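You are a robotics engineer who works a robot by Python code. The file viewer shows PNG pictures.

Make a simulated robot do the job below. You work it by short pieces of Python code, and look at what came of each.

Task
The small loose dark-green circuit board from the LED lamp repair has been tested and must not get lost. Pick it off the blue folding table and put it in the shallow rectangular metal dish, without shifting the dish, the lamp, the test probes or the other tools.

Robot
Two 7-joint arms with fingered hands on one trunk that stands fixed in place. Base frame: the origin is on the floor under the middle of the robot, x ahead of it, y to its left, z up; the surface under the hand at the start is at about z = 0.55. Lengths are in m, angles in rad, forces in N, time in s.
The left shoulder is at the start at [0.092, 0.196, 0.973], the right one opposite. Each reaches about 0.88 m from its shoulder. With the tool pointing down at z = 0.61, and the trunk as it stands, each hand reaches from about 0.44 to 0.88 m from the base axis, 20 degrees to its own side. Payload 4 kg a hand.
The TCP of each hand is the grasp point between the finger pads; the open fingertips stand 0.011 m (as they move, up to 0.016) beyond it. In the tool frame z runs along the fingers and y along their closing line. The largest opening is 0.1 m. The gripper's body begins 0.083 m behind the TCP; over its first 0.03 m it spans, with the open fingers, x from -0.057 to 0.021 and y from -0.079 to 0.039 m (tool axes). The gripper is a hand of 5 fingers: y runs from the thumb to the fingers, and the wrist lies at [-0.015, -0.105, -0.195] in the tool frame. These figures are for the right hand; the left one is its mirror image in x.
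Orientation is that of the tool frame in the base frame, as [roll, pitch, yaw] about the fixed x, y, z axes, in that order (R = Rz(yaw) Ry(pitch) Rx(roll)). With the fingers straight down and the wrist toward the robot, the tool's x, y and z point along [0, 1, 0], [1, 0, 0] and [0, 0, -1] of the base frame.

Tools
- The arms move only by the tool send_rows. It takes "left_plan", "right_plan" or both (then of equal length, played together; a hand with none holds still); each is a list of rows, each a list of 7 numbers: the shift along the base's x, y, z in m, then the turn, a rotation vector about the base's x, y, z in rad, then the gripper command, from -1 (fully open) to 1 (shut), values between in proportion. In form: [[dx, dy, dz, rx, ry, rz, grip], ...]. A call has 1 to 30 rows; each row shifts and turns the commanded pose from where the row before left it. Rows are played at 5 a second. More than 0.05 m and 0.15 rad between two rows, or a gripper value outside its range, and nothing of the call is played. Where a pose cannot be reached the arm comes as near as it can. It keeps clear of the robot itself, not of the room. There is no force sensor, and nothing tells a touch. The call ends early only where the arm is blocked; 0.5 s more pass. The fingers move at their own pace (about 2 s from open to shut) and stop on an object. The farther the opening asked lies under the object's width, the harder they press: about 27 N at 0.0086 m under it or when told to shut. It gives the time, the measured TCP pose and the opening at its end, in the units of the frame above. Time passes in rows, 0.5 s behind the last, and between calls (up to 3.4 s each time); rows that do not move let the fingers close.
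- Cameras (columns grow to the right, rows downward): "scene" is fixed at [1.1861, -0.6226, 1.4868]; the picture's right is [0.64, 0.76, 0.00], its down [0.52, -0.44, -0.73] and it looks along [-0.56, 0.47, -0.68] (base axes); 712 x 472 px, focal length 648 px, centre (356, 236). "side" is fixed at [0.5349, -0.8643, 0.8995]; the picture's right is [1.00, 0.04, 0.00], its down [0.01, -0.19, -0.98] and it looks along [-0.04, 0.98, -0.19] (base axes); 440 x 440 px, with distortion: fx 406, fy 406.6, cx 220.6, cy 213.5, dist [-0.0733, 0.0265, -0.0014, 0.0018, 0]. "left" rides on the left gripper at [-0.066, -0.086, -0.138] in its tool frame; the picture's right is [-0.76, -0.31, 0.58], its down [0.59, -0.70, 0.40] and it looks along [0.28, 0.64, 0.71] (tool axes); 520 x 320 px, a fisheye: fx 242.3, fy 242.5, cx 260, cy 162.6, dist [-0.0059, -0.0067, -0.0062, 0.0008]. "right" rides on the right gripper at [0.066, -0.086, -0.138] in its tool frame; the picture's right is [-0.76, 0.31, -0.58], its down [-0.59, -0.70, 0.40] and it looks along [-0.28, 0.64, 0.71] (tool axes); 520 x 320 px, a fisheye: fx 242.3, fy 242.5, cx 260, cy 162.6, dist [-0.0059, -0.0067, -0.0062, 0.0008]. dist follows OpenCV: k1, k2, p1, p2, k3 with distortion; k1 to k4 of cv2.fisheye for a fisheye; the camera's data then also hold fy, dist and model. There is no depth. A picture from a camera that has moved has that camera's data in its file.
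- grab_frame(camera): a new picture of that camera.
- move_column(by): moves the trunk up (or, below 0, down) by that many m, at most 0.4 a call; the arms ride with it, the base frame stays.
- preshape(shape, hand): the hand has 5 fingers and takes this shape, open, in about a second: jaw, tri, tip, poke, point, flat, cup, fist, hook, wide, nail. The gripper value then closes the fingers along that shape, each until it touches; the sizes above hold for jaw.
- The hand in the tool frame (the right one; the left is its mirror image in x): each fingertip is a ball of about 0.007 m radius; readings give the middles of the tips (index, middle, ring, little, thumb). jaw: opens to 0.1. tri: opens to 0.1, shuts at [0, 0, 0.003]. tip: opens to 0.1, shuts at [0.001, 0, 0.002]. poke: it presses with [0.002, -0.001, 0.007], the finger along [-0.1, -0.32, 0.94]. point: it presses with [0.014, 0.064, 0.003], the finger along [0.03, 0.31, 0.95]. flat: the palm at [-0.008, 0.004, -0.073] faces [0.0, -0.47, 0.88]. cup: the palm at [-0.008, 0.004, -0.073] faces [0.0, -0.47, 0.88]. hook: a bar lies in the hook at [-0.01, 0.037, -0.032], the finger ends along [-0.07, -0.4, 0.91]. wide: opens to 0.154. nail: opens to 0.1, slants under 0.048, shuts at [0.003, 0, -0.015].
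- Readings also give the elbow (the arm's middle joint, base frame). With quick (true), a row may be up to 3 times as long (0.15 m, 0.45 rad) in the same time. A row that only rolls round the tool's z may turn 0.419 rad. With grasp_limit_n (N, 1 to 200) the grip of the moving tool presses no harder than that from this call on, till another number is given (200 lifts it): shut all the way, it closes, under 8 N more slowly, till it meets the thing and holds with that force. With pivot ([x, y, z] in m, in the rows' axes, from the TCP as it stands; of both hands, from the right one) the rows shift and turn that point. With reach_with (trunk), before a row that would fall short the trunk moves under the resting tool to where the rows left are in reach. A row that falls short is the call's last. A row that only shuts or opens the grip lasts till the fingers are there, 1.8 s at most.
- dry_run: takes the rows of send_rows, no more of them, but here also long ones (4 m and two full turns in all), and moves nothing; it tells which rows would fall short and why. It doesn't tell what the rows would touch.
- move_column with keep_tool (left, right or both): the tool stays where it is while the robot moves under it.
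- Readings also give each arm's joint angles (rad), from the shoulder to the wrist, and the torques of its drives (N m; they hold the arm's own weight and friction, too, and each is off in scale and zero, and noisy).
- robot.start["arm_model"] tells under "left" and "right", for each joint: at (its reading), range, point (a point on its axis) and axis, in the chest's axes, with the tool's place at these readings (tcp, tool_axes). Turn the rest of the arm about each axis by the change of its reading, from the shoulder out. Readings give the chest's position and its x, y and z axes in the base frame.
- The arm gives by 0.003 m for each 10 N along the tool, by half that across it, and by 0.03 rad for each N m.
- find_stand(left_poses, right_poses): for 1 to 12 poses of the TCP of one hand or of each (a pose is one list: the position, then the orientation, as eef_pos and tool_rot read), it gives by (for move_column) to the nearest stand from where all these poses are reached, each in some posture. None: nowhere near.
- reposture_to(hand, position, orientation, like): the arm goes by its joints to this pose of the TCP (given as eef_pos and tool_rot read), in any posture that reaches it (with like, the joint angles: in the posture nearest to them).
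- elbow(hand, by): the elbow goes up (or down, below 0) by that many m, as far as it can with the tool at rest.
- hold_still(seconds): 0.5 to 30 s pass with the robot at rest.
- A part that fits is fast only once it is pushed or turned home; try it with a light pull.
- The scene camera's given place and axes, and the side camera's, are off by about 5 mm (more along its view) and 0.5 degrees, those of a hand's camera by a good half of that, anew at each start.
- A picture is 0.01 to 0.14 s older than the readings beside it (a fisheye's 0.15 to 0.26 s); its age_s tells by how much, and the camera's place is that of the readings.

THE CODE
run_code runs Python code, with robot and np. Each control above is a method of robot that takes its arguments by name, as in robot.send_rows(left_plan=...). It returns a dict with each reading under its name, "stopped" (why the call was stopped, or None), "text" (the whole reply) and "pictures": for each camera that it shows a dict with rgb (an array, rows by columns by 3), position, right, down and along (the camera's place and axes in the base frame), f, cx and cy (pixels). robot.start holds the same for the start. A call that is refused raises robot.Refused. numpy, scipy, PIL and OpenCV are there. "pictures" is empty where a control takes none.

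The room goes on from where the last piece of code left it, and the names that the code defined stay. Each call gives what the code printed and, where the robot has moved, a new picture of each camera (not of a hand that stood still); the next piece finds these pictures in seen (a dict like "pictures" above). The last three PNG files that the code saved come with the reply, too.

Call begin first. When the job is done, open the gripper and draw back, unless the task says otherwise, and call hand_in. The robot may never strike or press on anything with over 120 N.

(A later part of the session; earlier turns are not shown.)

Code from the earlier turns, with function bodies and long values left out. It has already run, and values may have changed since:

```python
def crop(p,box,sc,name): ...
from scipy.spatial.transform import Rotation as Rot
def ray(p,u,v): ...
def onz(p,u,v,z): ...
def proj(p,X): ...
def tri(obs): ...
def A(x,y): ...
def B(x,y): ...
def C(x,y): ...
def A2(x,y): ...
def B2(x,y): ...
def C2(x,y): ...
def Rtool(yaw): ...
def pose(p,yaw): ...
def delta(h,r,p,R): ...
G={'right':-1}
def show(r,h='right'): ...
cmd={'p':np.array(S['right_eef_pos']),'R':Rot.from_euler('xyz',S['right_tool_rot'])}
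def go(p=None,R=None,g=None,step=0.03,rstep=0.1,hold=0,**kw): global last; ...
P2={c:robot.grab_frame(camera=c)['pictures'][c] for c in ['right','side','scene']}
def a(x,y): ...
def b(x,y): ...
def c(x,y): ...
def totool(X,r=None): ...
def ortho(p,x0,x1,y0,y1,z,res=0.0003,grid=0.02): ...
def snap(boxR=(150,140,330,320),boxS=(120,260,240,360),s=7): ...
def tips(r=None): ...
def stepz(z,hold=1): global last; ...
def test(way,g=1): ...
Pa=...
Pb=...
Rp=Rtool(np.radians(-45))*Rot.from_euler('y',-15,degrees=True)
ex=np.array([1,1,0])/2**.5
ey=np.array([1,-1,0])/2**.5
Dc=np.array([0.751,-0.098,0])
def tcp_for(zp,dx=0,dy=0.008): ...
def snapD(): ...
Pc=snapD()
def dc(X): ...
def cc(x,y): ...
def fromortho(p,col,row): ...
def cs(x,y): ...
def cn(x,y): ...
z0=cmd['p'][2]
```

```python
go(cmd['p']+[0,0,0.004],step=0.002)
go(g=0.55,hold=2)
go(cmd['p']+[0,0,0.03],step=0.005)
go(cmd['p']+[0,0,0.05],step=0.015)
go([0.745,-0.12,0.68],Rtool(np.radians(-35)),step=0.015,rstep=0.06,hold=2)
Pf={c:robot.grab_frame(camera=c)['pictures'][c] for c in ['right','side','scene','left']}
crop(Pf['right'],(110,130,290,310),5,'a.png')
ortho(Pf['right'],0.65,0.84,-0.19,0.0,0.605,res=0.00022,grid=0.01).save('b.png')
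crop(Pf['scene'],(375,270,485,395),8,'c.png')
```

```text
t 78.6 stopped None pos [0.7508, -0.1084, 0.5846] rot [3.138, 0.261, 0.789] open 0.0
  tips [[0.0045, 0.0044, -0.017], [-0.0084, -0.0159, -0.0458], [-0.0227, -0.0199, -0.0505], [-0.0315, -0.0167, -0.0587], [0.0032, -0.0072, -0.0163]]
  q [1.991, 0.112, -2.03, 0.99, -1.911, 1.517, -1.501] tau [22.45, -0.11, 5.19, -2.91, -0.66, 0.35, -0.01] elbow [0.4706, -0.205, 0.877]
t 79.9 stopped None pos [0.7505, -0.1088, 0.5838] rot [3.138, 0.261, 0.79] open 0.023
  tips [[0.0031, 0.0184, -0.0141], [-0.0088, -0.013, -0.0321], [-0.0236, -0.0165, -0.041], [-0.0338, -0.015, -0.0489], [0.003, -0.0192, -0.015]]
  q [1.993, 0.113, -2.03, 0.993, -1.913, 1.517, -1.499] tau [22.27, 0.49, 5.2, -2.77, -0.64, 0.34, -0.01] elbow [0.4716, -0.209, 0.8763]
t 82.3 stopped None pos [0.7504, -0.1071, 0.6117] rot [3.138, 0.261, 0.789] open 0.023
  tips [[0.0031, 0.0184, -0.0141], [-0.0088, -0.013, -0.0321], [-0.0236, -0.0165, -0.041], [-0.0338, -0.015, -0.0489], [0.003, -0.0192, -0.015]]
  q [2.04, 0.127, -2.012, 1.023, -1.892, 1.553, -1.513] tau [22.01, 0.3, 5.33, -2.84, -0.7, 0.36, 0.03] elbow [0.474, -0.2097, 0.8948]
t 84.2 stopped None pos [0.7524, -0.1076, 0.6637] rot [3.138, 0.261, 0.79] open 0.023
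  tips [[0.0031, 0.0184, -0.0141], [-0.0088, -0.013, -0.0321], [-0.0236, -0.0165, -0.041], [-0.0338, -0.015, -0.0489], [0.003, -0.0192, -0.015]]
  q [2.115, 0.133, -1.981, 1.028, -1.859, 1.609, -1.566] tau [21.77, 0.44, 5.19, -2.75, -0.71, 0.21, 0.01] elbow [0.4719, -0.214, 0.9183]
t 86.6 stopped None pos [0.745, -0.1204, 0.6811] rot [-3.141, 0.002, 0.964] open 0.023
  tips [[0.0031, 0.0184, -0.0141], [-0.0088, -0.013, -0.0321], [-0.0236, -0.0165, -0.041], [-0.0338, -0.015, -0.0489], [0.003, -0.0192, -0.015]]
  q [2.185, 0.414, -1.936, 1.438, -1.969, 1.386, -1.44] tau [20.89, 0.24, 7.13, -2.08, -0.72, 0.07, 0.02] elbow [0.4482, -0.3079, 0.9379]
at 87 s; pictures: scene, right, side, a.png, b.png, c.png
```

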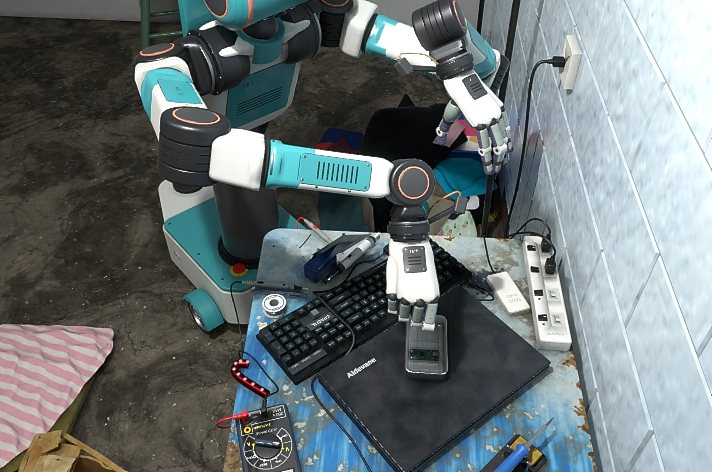

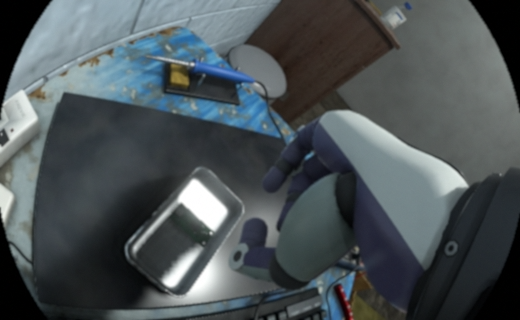

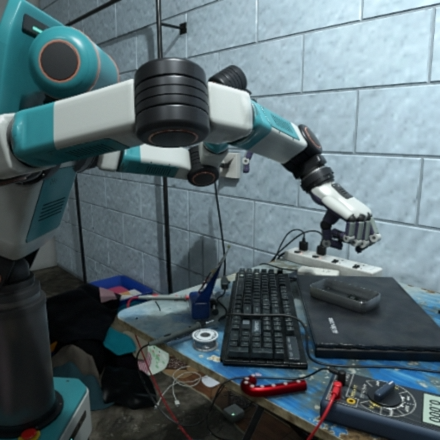

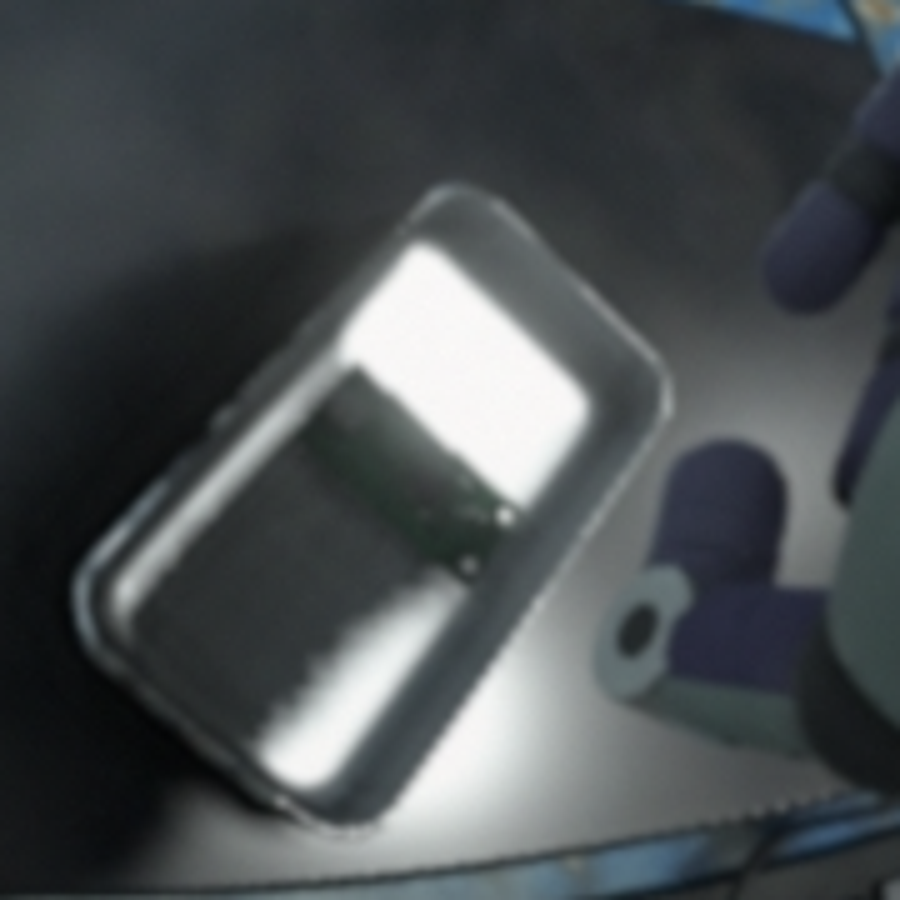

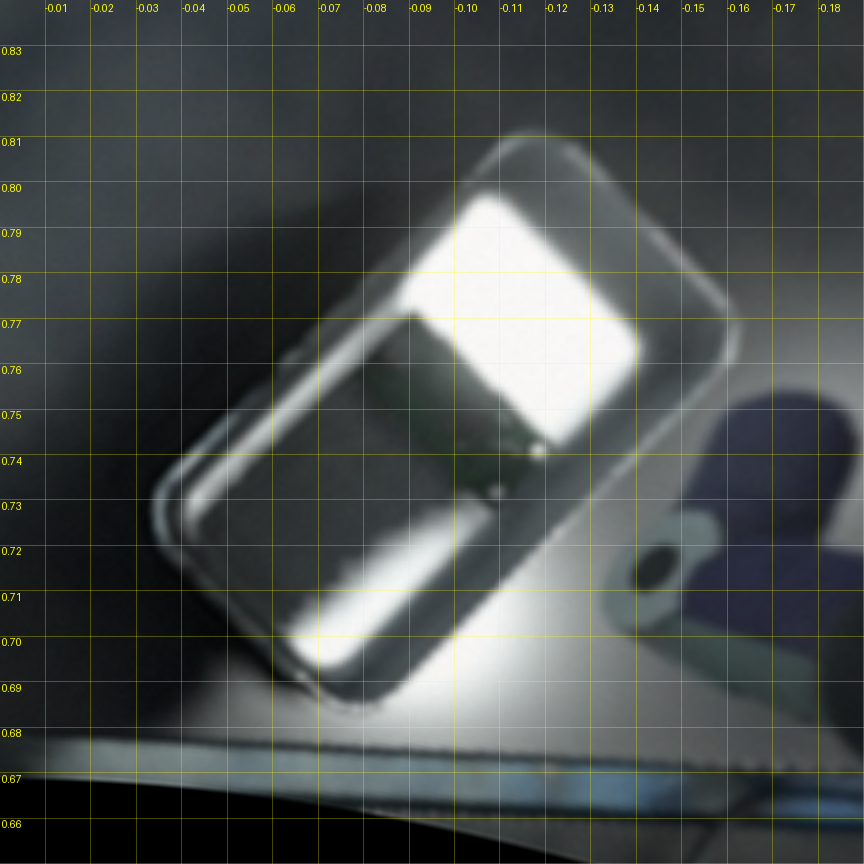

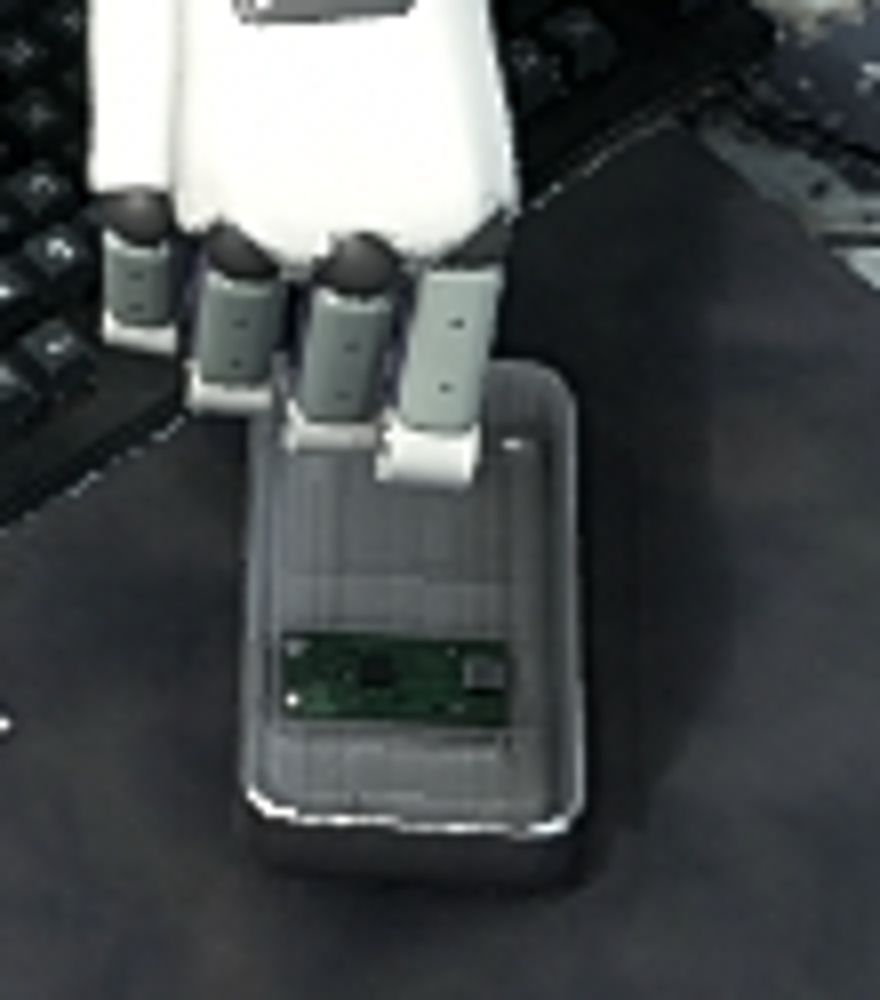

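```python
go([0.70,-0.15,0.72],Rtool(np.radians(-30)),step=0.02)
last=robot.move_column(by=0.1,keep_tool='both'); show(last); print(last['left_eef_pos'],last['left_elbow'],last['chest position'])
cmd['p']=np.array(last['right_eef_pos']); cmd['R']=Rot.from_euler('xyz',last['right_tool_rot'])
way=[([0.55,-0.16,0.74],-35),([0.46,-0.135,0.73],-35),([0.42,-0.115,0.68],-37),([0.385,-0.10,0.63],-37)]
if test(way+[([0.367,-0.096,0.60],-37),([0.367,-0.096,0.558],-37)],g=0.55):
    for q,yw in way:
        go(q,Rtool(np.radians(yw)),step=0.02,rstep=0.06)
        if last['stopped']: break
    Pg=snap()
    ortho(Pg['right'],0.33,0.45,-0.14,-0.02,0.5525,res=0.00015,grid=0.01).save('b.png')
    ortho(P2['right'],0.33,0.45,-0.14,-0.02,0.5525,res=0.00015,grid=0.01).save('c.png')
```

```text
t 88.0 stopped None pos [0.6996, -0.151, 0.7212] rot [3.137, 0.004, 1.048] open 0.023
  tips [[0.0031, 0.0184, -0.0141], [-0.0088, -0.013, -0.0321], [-0.0236, -0.0165, -0.041], [-0.0338, -0.015, -0.0489], [0.003, -0.0192, -0.015]]
  q [2.29, 0.593, -1.92, 1.698, -1.962, 1.421, -1.477] tau [18.07, -1.39, 7.7, -2.53, -0.61, 0.12, -0.05] elbow [0.4166, -0.365, 0.9648]
t 90.2 stopped None pos [0.7006, -0.1496, 0.7209] rot [3.14, -0.002, 1.052] open 0.023
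  tips [[0.0031, 0.0184, -0.0141], [-0.0088, -0.013, -0.0321], [-0.0236, -0.0165, -0.041], [-0.0338, -0.015, -0.0489], [0.003, -0.0192, -0.015]]
  q [2.019, 0.497, -2.044, 1.531, -2.058, 1.223, -1.419] tau [20.7, 0.24, 7.27, -1.86, -0.72, 0.19, 0.06] elbow [0.4034, -0.3361, 1.0216]
[0.6153, 0.1079, 0.8218] [0.3747, 0.3654, 0.8667] [0.0741, -0.001, 0.9776]
every row is in reach
right fingertips at the last pose, as now bent (base frame): [[0.383, -0.105, 0.573], [0.351, -0.096, 0.591], [0.339, -0.104, 0.6], [0.334, -0.113, 0.608], [0.353, -0.082, 0.574]]
t 92.5 stopped None pos [0.5503, -0.1585, 0.7395] rot [3.138, 0.004, 0.959] open 0.023
  tips [[0.0031, 0.0184, -0.0141], [-0.0088, -0.013, -0.0321], [-0.0236, -0.0165, -0.041], [-0.0338, -0.015, -0.0489], [0.003, -0.0192, -0.015]]
  q [2.124, 0.689, -2.065, 2.129, -2.103, 1.508, -1.031] tau [16.04, -1.45, 7.26, -1.44, -0.53, 0.31, -0.04] elbow [0.3653, -0.3948, 1.0462]
t 94.6 stopped None pos [0.4596, -0.1343, 0.7289] rot [3.138, 0.004, 0.959] open 0.023
  tips [[0.0031, 0.0184, -0.0141], [-0.0088, -0.013, -0.0321], [-0.0236, -0.0165, -0.041], [-0.0338, -0.015, -0.0489], [0.003, -0.0192, -0.015]]
  q [2.103, 0.649, -2.049, 2.398, -2.098, 1.667, -0.759] tau [14.71, -0.19, 5.93, -0.59, -0.46, 0.42, -0.04] elbow [0.3752, -0.3815, 1.0418]
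t 96.5 stopped None pos [0.4189, -0.1134, 0.6819] rot [3.137, 0.001, 0.928] open 0.023
  tips [[0.0031, 0.0184, -0.0141], [-0.0088, -0.013, -0.0321], [-0.0236, -0.0165, -0.041], [-0.0338, -0.015, -0.0489], [0.003, -0.0192, -0.015]]
  q [1.967, 0.517, -2.11, 2.435, -2.176, 1.735, -0.522] tau [14.39, 0.42, 5.46, 0.73, -0.31, 0.63, -0.04] elbow [0.4027, -0.3423, 1.0041]
t 97.8 stopped None pos [0.3849, -0.1004, 0.6302] rot [3.138, 0.002, 0.925] open 0.023
  tips [[0.0031, 0.0184, -0.0141], [-0.0088, -0.013, -0.0321], [-0.0236, -0.0165, -0.041], [-0.0338, -0.015, -0.0489], [0.003, -0.0192, -0.015]]
  q [1.817, 0.408, -2.178, 2.423, -2.286, 1.792, -0.368] tau [13.21, -0.58, 5.12, 1.49, -0.22, 0.68, 0.04] elbow [0.4187, -0.3092, 0.9611]
at 98 s; pictures: scene, right, side, a.png, b.png, c.png
```

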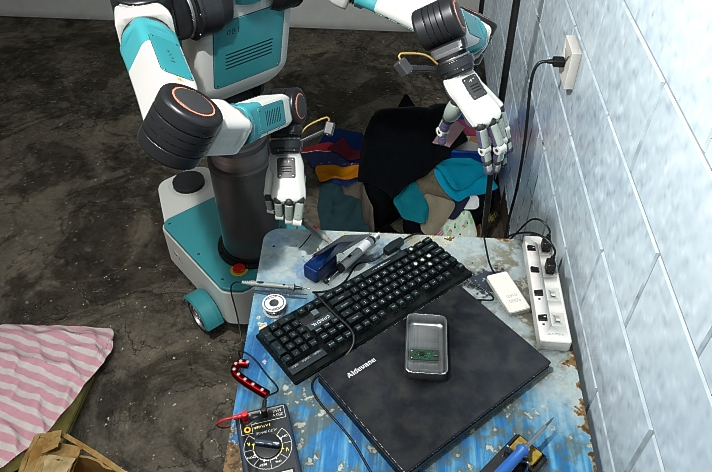

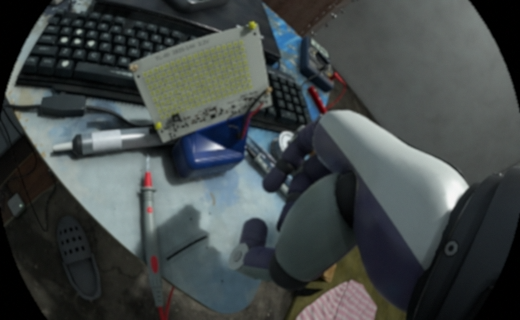

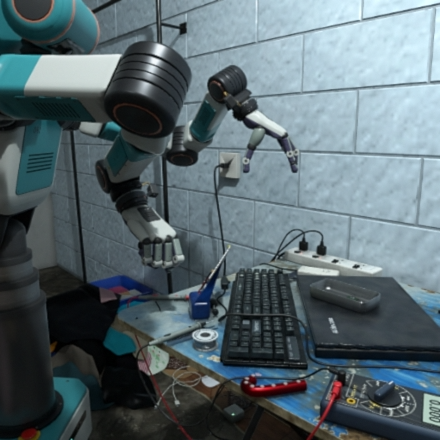

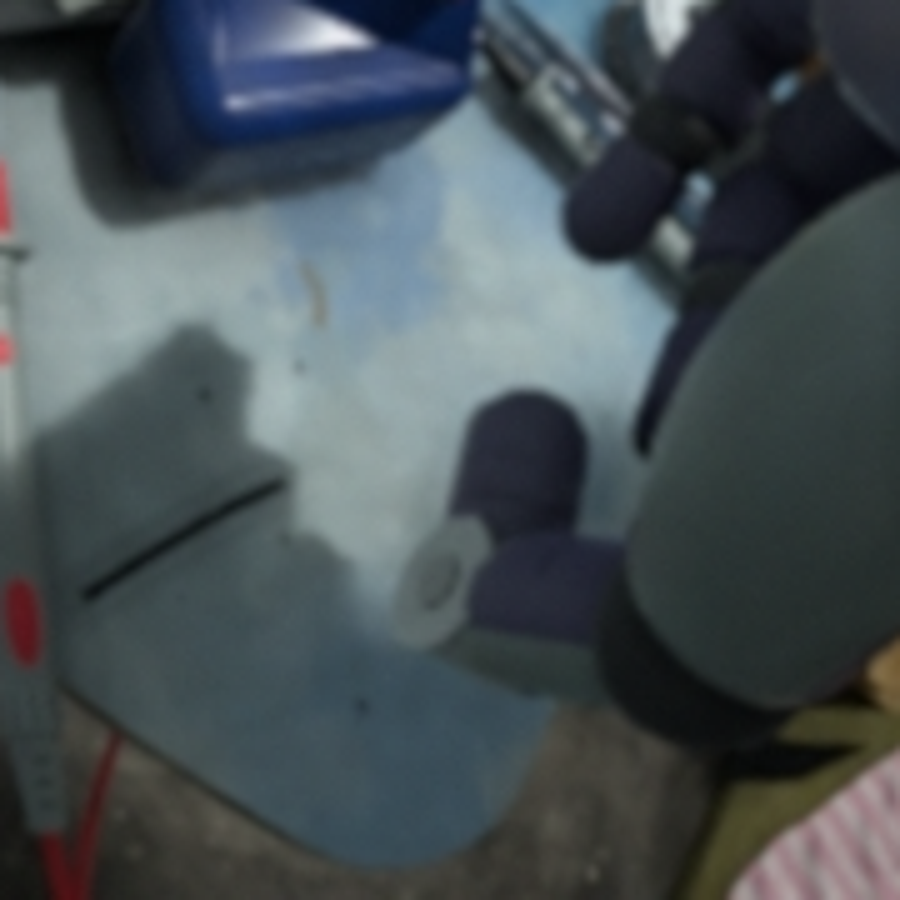

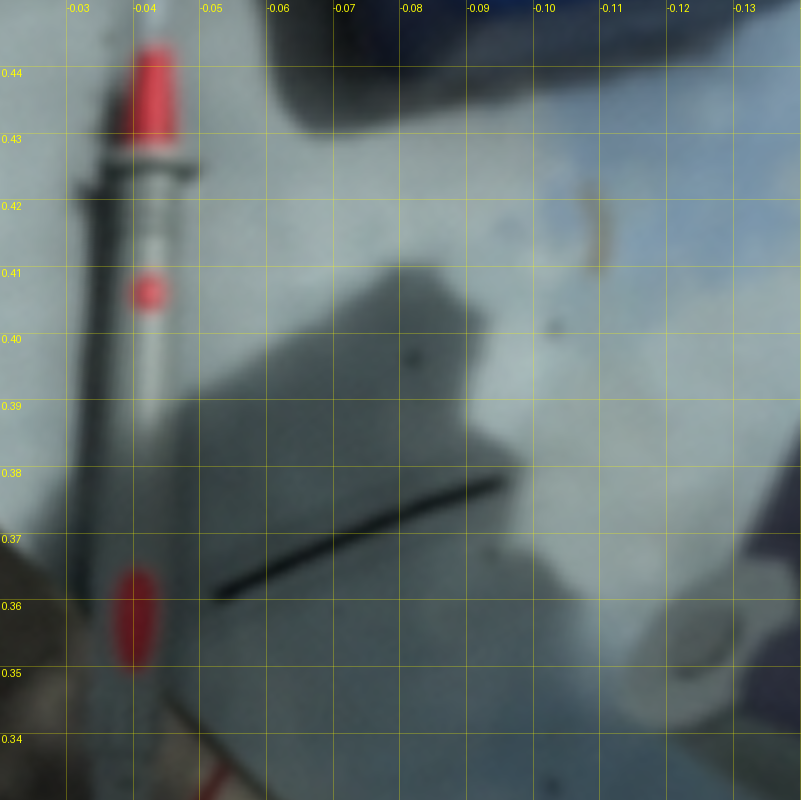

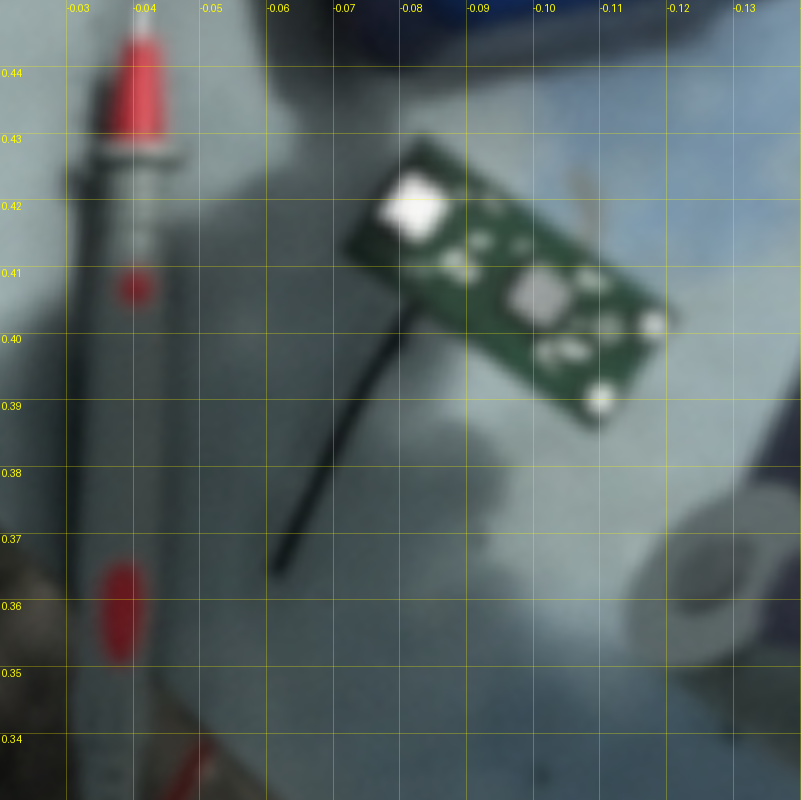

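```python
last=robot.preshape(shape='poke',hand='right'); G['right']=-1
go(hold=2)
go([0.375,-0.096,0.60],step=0.015)
go([0.3617,-0.0918,0.575],step=0.01)
go([0.3617,-0.0918,0.564],step=0.004,hold=2)
for z in [0.562,0.561,0.560,0.559,0.558,0.557,0.556]:
    e=stepz(z)
    if last['right_joint torques'][5]<0.45: break
print(tips()[0])
Ph=snap()
```

```text
t 100.5 stopped None pos [0.386, -0.1, 0.6323] rot [3.138, 0.003, 0.929] open 0.0
  tips [[0.0028, 0.0018, 0.0002], [-0.0098, -0.0117, -0.0318], [-0.0231, -0.016, -0.0401], [-0.0351, -0.0154, -0.0482], [0.0075, -0.0028, -0.0388]]
  q [1.819, 0.407, -2.176, 2.423, -2.283, 1.791, -0.372] tau [14.07, 0.63, 5.11, 1.67, -0.23, 0.64, 0.0] elbow [0.4173, -0.3085, 0.9584]
t 101.5 stopped None pos [0.3747, -0.096, 0.6009] rot [3.138, 0.003, 0.929] open 0.0
  tips [[0.0028, 0.0018, 0.0002], [-0.0098, -0.0117, -0.0318], [-0.0231, -0.016, -0.0401], [-0.0351, -0.0154, -0.0482], [0.0075, -0.0028, -0.0388]]
  q [1.742, 0.367, -2.227, 2.386, -2.354, 1.796, -0.321] tau [14.01, 0.73, 4.66, 2.27, -0.29, 0.67, 0.02] elbow [0.4183, -0.2973, 0.9319]
t 102.5 stopped None pos [0.3611, -0.0935, 0.5751] rot [3.138, 0.001, 0.929] open 0.0
  tips [[0.0028, 0.0018, 0.0002], [-0.0098, -0.0117, -0.0318], [-0.0231, -0.016, -0.0401], [-0.0351, -0.0154, -0.0482], [0.0075, -0.0028, -0.0388]]
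  q [1.672, 0.326, -2.265, 2.351, -2.407, 1.806, -0.276] tau [13.48, 0.27, 4.52, 2.37, -0.26, 0.64, -0.01] elbow [0.4175, -0.2817, 0.907]
t 103.6 stopped None pos [0.3615, -0.0921, 0.5646] rot [3.138, 0.003, 0.929] open 0.0
  tips [[0.0028, 0.0018, 0.0002], [-0.0098, -0.0117, -0.0318], [-0.0231, -0.016, -0.0401], [-0.0351, -0.0154, -0.0482], [0.0075, -0.0028, -0.0388]]
  q [1.651, 0.321, -2.281, 2.327, -2.429, 1.794, -0.276] tau [13.61, -0.11, 4.59, 2.57, -0.24, 0.7, 0.02] elbow [0.4172, -0.2813, 0.9001]
0.5620 [0.3611, -0.0907, 0.5627] err 0.0007 [3.138, 0.003, 0.929] [0.0028, 0.0018, 0.0002] [0.0075, -0.0028, -0.0388] [13.04, -0.28, 4.7, 2.24, -0.18, 0.75, 0.04] None
0.5610 [0.3624, -0.092, 0.5611] err 0.0001 [3.139, 0.004, 0.928] [0.0028, 0.0018, 0.0002] [0.0075, -0.0028, -0.0388] [13.22, -0.21, 4.37, 2.33, -0.26, 0.66, 0.0] None
0.5600 [0.3627, -0.0918, 0.5607] err 0.0007 [3.139, 0.004, 0.927] [0.0028, 0.0018, 0.0002] [0.0075, -0.0028, -0.0388] [12.99, 0.61, 4.37, 2.29, -0.25, 0.63, -0.03] None
0.5590 [0.363, -0.0916, 0.5581] err -0.0009 [3.139, 0.004, 0.927] [0.0028, 0.0018, 0.0002] [0.0075, -0.0028, -0.0388] [13.16, -0.26, 4.45, 2.44, -0.27, 0.66, -0.01] None
0.5580 [0.362, -0.0921, 0.5583] err 0.0003 [3.137, 0.004, 0.927] [0.0028, 0.0018, 0.0002] [0.0075, -0.0028, -0.0388] [13.5, 0.13, 4.17, 2.52, -0.28, 0.6, -0.04] None
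0.5570 [0.363, -0.0907, 0.5588] err 0.0018 [3.138, 0.003, 0.93] [0.0028, 0.0018, 0.0002] [0.0075, -0.0028, -0.0388] [13.22, 0.52, 4.58, 2.1, -0.2, 0.43, -0.04] None
[ 0.3661 -0.0895  0.5586]
at 107 s; pictures: scene, right, side, a.png, b.png
```

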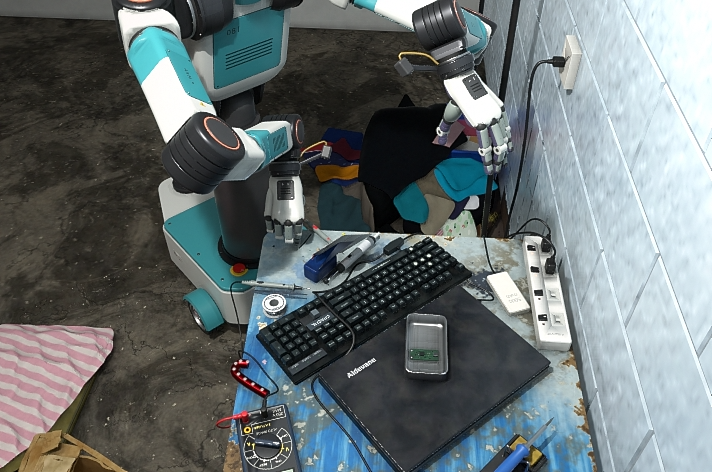

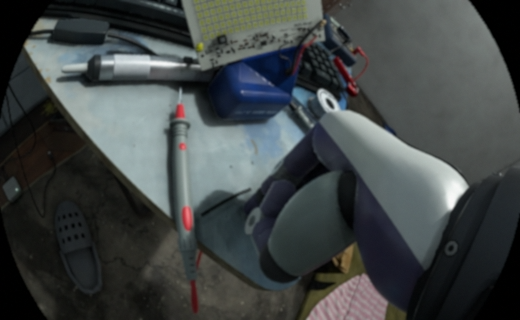

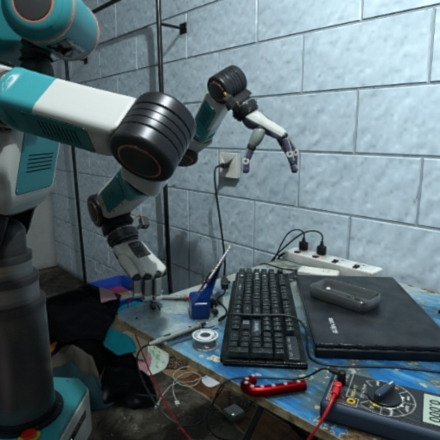

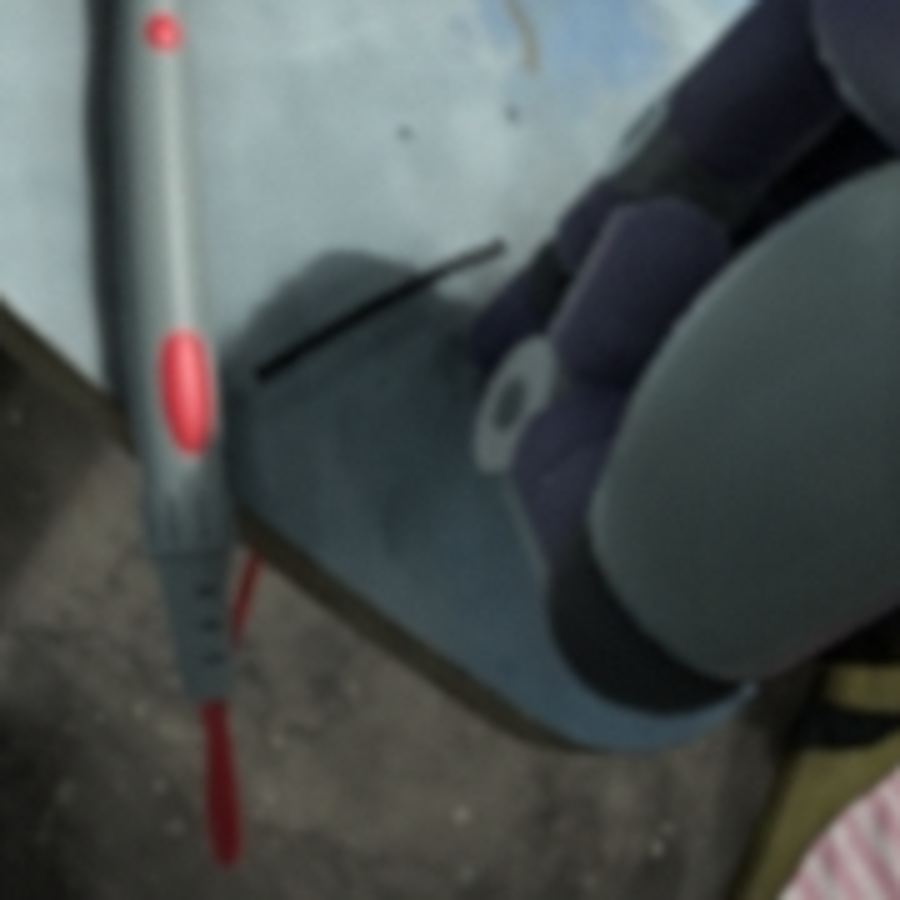

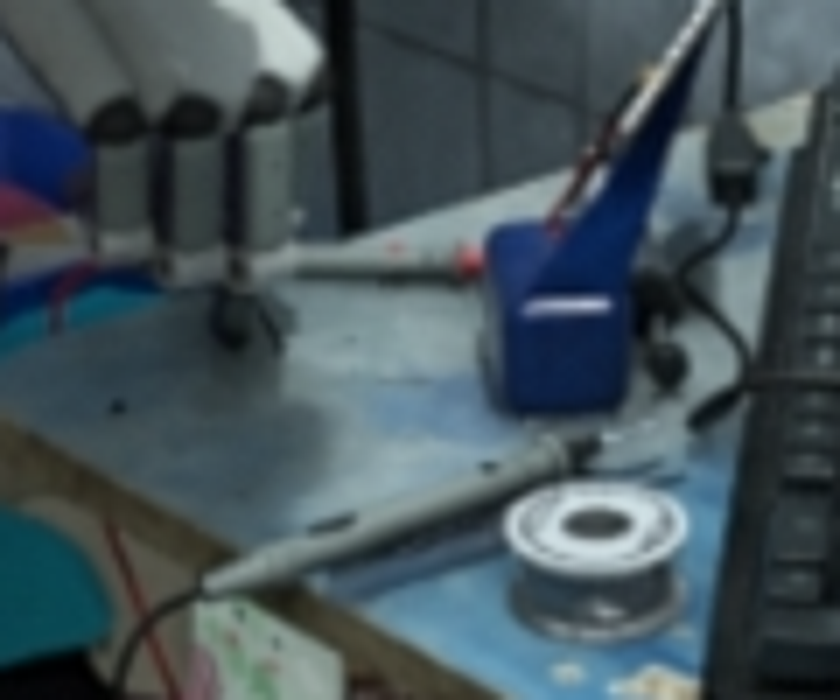

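```python
go([0.3617,-0.0918,0.5577],step=0.002)
go([0.3745,-0.0868,0.5577],step=0.0015,hold=1)
Pi=snap()
ortho(Pi['right'],0.33,0.45,-0.14,-0.02,0.5525,res=0.00015,grid=0.01).save('c.png')
```

```text
t 108.0 stopped None pos [0.3634, -0.0906, 0.5585] rot [3.138, 0.001, 0.93] open 0.0
  tips [[0.0029, 0.0005, -0.0005], [-0.0098, -0.0117, -0.0318], [-0.0231, -0.016, -0.0401], [-0.0351, -0.0154, -0.0482], [0.0075, -0.0028, -0.0388]]
  q [1.642, 0.316, -2.29, 2.306, -2.442, 1.782, -0.278] tau [12.89, 0.03, 4.44, 2.29, -0.2, 0.61, -0.01] elbow [0.4152, -0.2804, 0.8976]
t 110.5 stopped None pos [0.3736, -0.087, 0.5583] rot [3.138, 0.002, 0.925] open 0.0
  tips [[0.0029, 0.0029, -0.0004], [-0.0098, -0.0117, -0.0318], [-0.0231, -0.016, -0.0401], [-0.0351, -0.0154, -0.0482], [0.0059, -0.0029, -0.0393]]
  q [1.656, 0.316, -2.274, 2.276, -2.426, 1.759, -0.309] tau [13.53, -0.19, 4.72, 1.88, -0.2, 0.6, -0.02] elbow [0.419, -0.2819, 0.902]
at 110 s; pictures: scene, right, side, a.png, b.png, c.png
```

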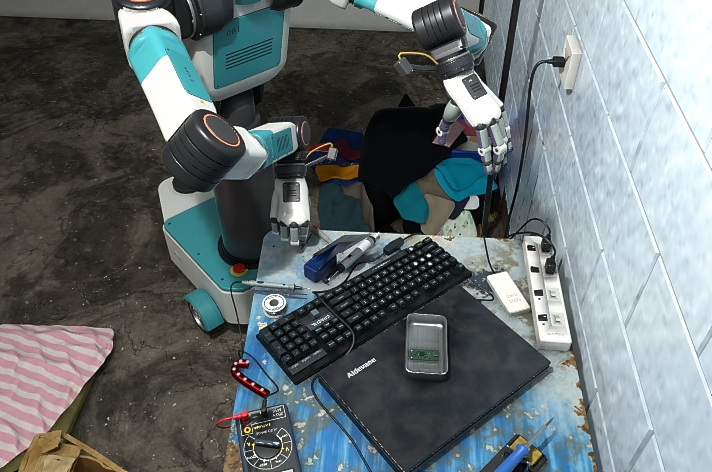

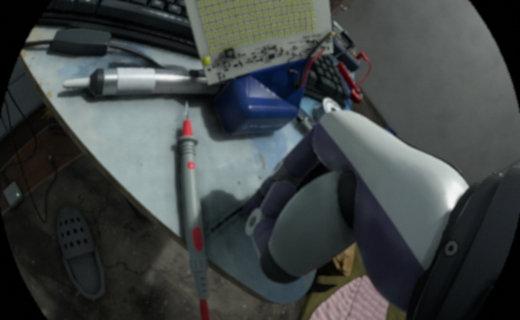

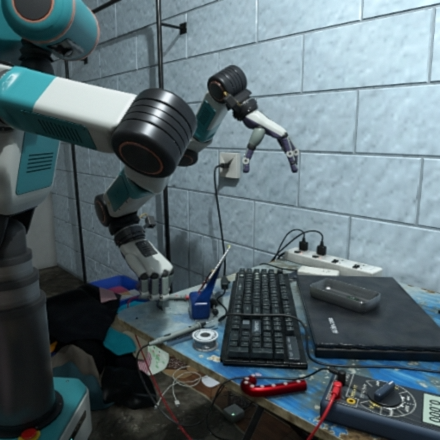

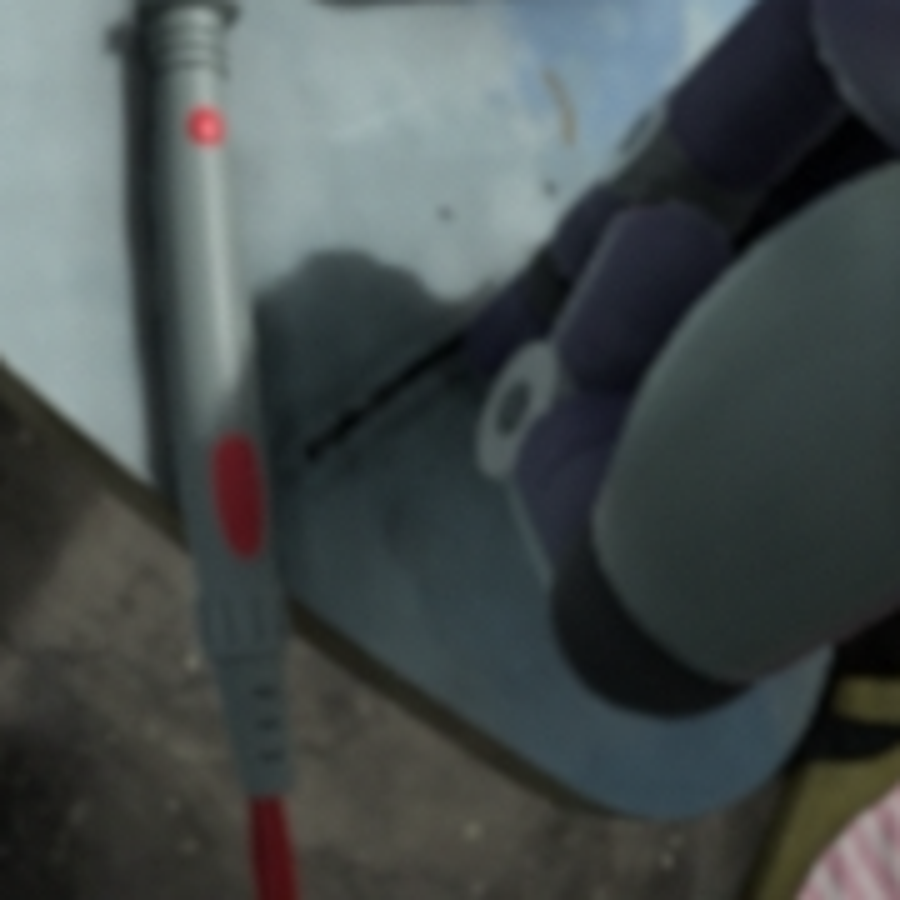

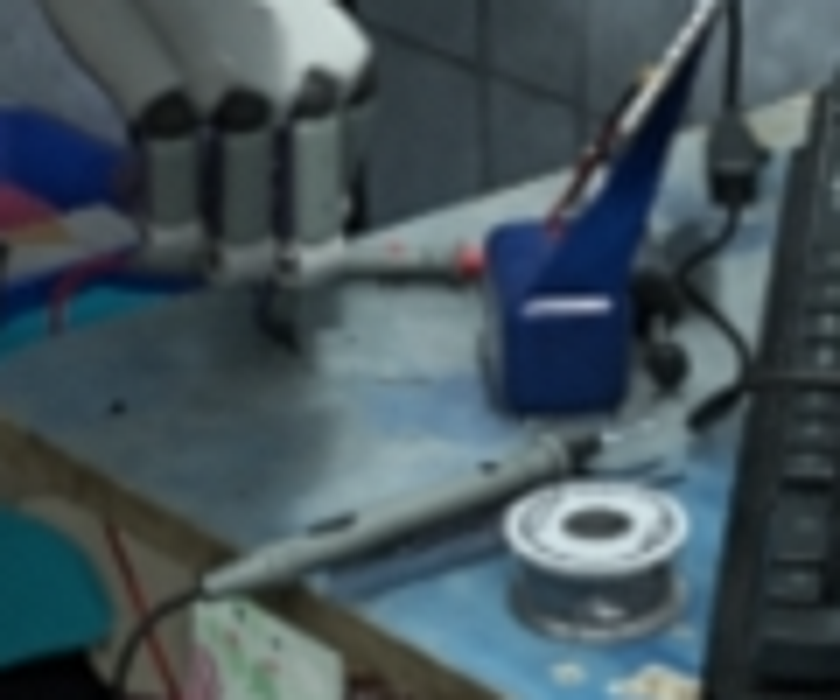

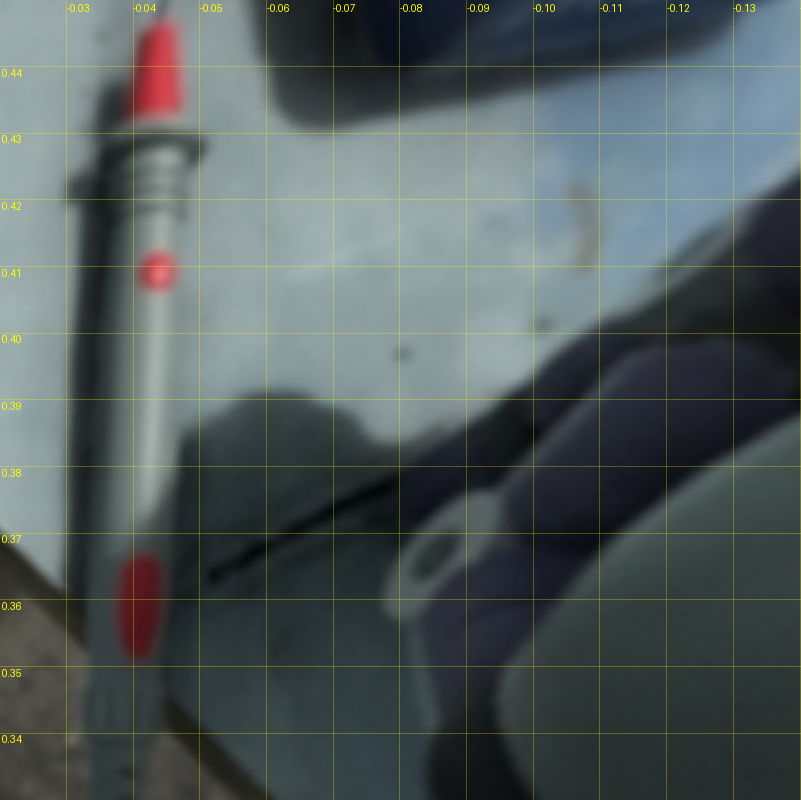

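```python
go([0.384,-0.0815,0.5577],step=0.0015,hold=1)
Pj=snap()
ortho(Pj['right'],0.33,0.45,-0.14,-0.02,0.5525,res=0.00015,grid=0.01).save('c.png')
```

```text
t 112.7 stopped None pos [0.3845, -0.0815, 0.5594] rot [3.138, 0.004, 0.928] open 0.0
  tips [[0.0029, 0.0029, -0.0004], [-0.0098, -0.0117, -0.0318], [-0.0231, -0.016, -0.0401], [-0.0351, -0.0154, -0.0482], [0.0059, -0.0029, -0.0393]]
  q [1.665, 0.309, -2.26, 2.248, -2.412, 1.742, -0.333] tau [14.21, -0.29, 4.8, 1.99, -0.32, 0.57, 0.0] elbow [0.4204, -0.2766, 0.905]
at 113 s; pictures: scene, right, side, a.png, b.png, c.png
```

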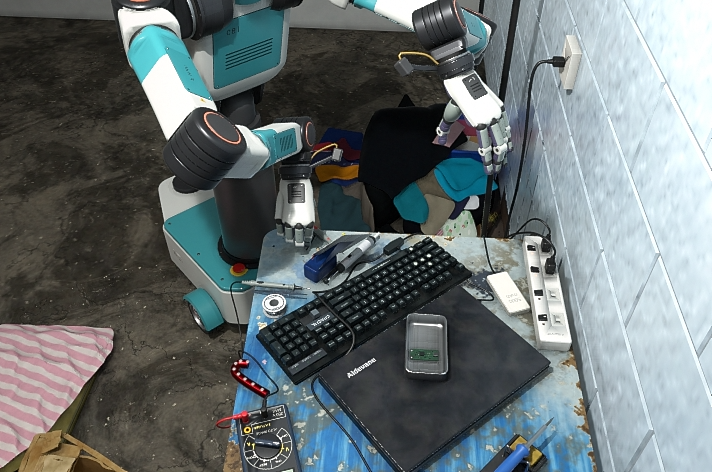

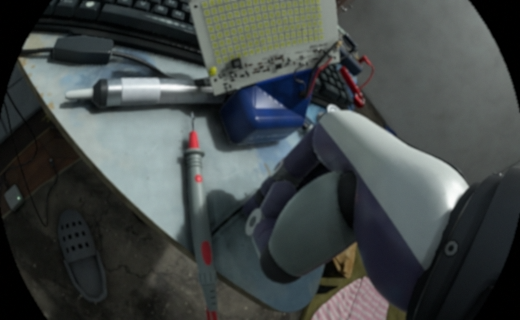

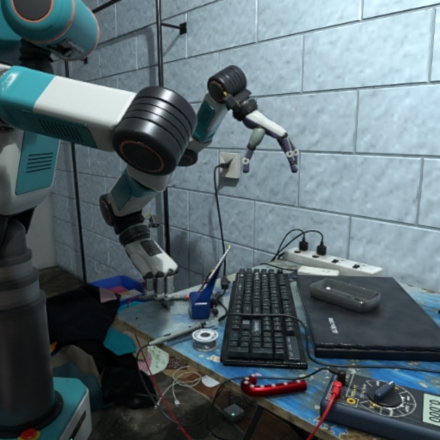

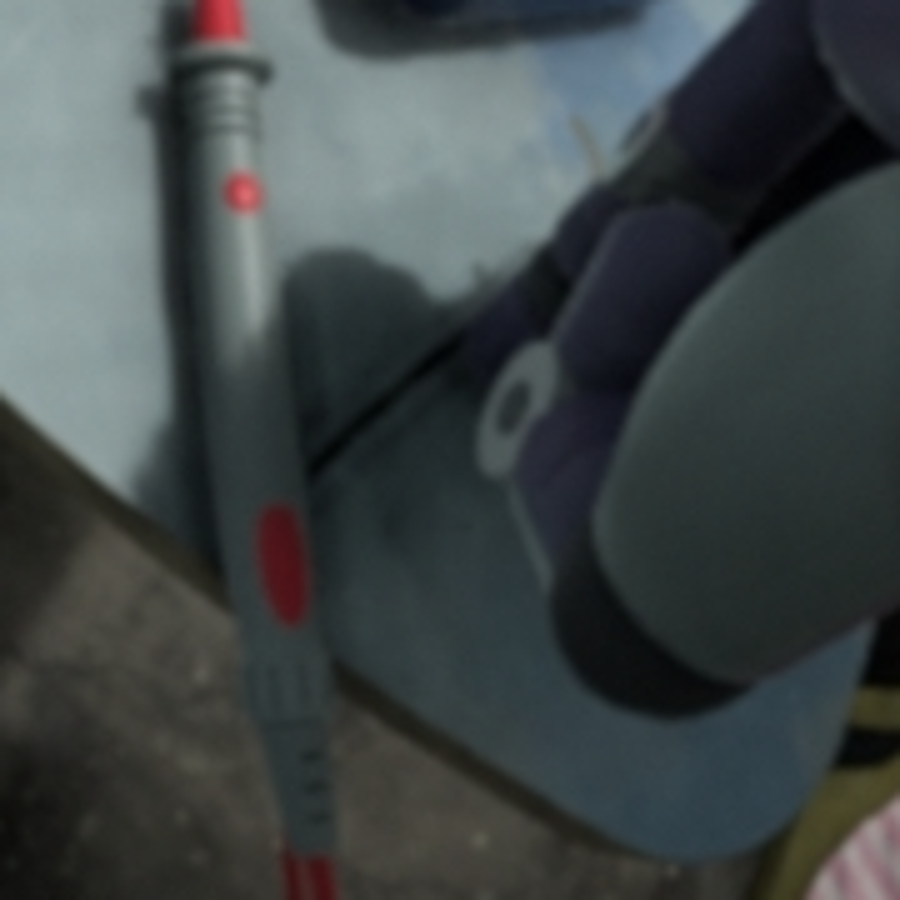

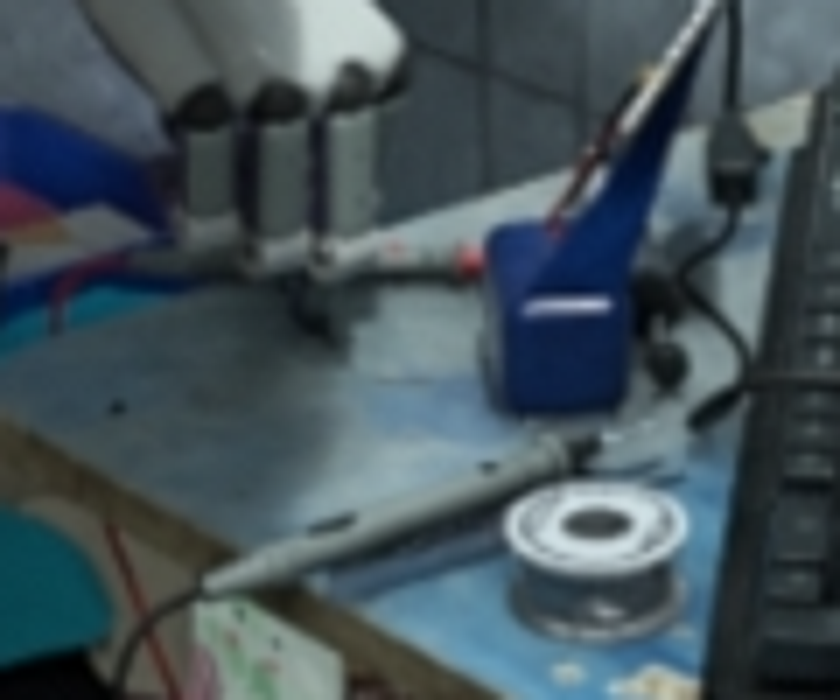

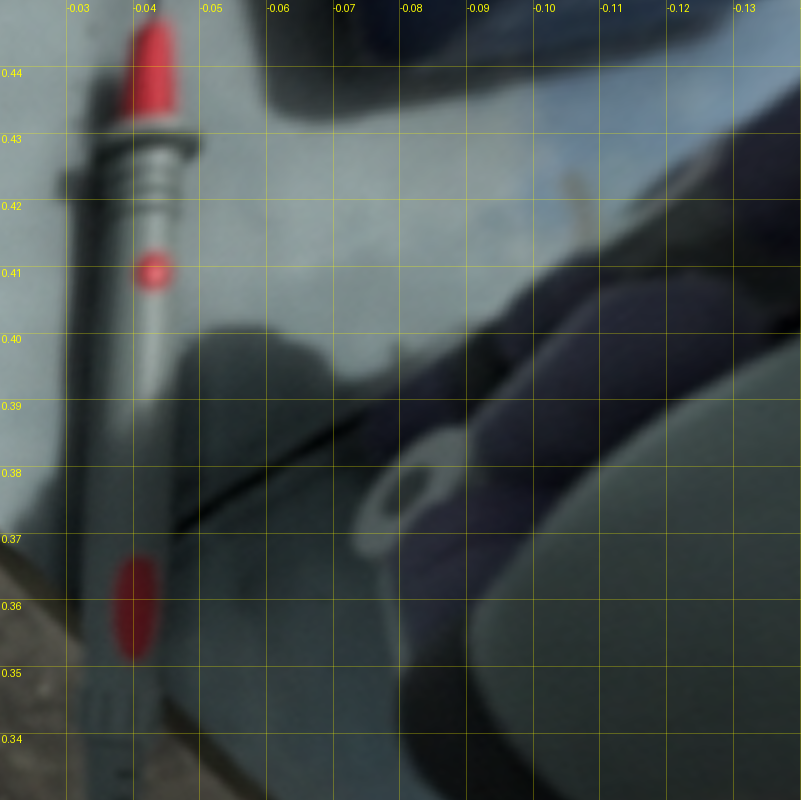

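```python
tipT=np.array([0.003,0.002,0.0])
def about_tip(yw,shift=(0,0,0)):
    T=cmd['p']+cmd['R'].apply(tipT)+shift; Rn=Rtool(np.radians(yw)); return T-Rn.apply(tipT),Rn
p1,R1=about_tip(-22,(0.0,-0.002,0)); p2,R2=about_tip(-10,(0.0,-0.002,0))
test([(p1,R1),(p2,R2)],g=-1)
if test([(p1,R1)],g=-1):
    go(p1,R1,step=0.0015,rstep=0.025,hold=1)
    Pk=snap()
    ortho(Pk['right'],0.33,0.45,-0.14,-0.02,0.5525,res=0.00015,grid=0.01).save('c.png')
```

```text
every row is in reach
right fingertips at the last pose, as now bent (base frame): [[0.388, -0.082, 0.559], [0.372, -0.091, 0.591], [0.365, -0.104, 0.6], [0.363, -0.116, 0.607], [0.383, -0.078, 0.598]]
every row is in reach
right fingertips at the last pose, as now bent (base frame): [[0.388, -0.082, 0.559], [0.37, -0.088, 0.591], [0.361, -0.099, 0.6], [0.357, -0.11, 0.607], [0.384, -0.077, 0.598]]
t 115.4 stopped None pos [0.3848, -0.0837, 0.5587] rot [3.14, 0.005, 1.184] open 0.0
  tips [[0.0029, 0.0029, -0.0004], [-0.0098, -0.0117, -0.0318], [-0.0231, -0.016, -0.0401], [-0.0351, -0.0154, -0.0482], [0.0059, -0.0029, -0.0393]]
  q [1.731, 0.326, -2.374, 2.314, -2.578, 1.634, -0.473] tau [13.39, 0.55, 4.38, 2.46, -0.39, 0.66, 0.03] elbow [0.4209, -0.2872, 0.9237]
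at 115 s; pictures: scene, right, side, a.png, b.png, c.png
```

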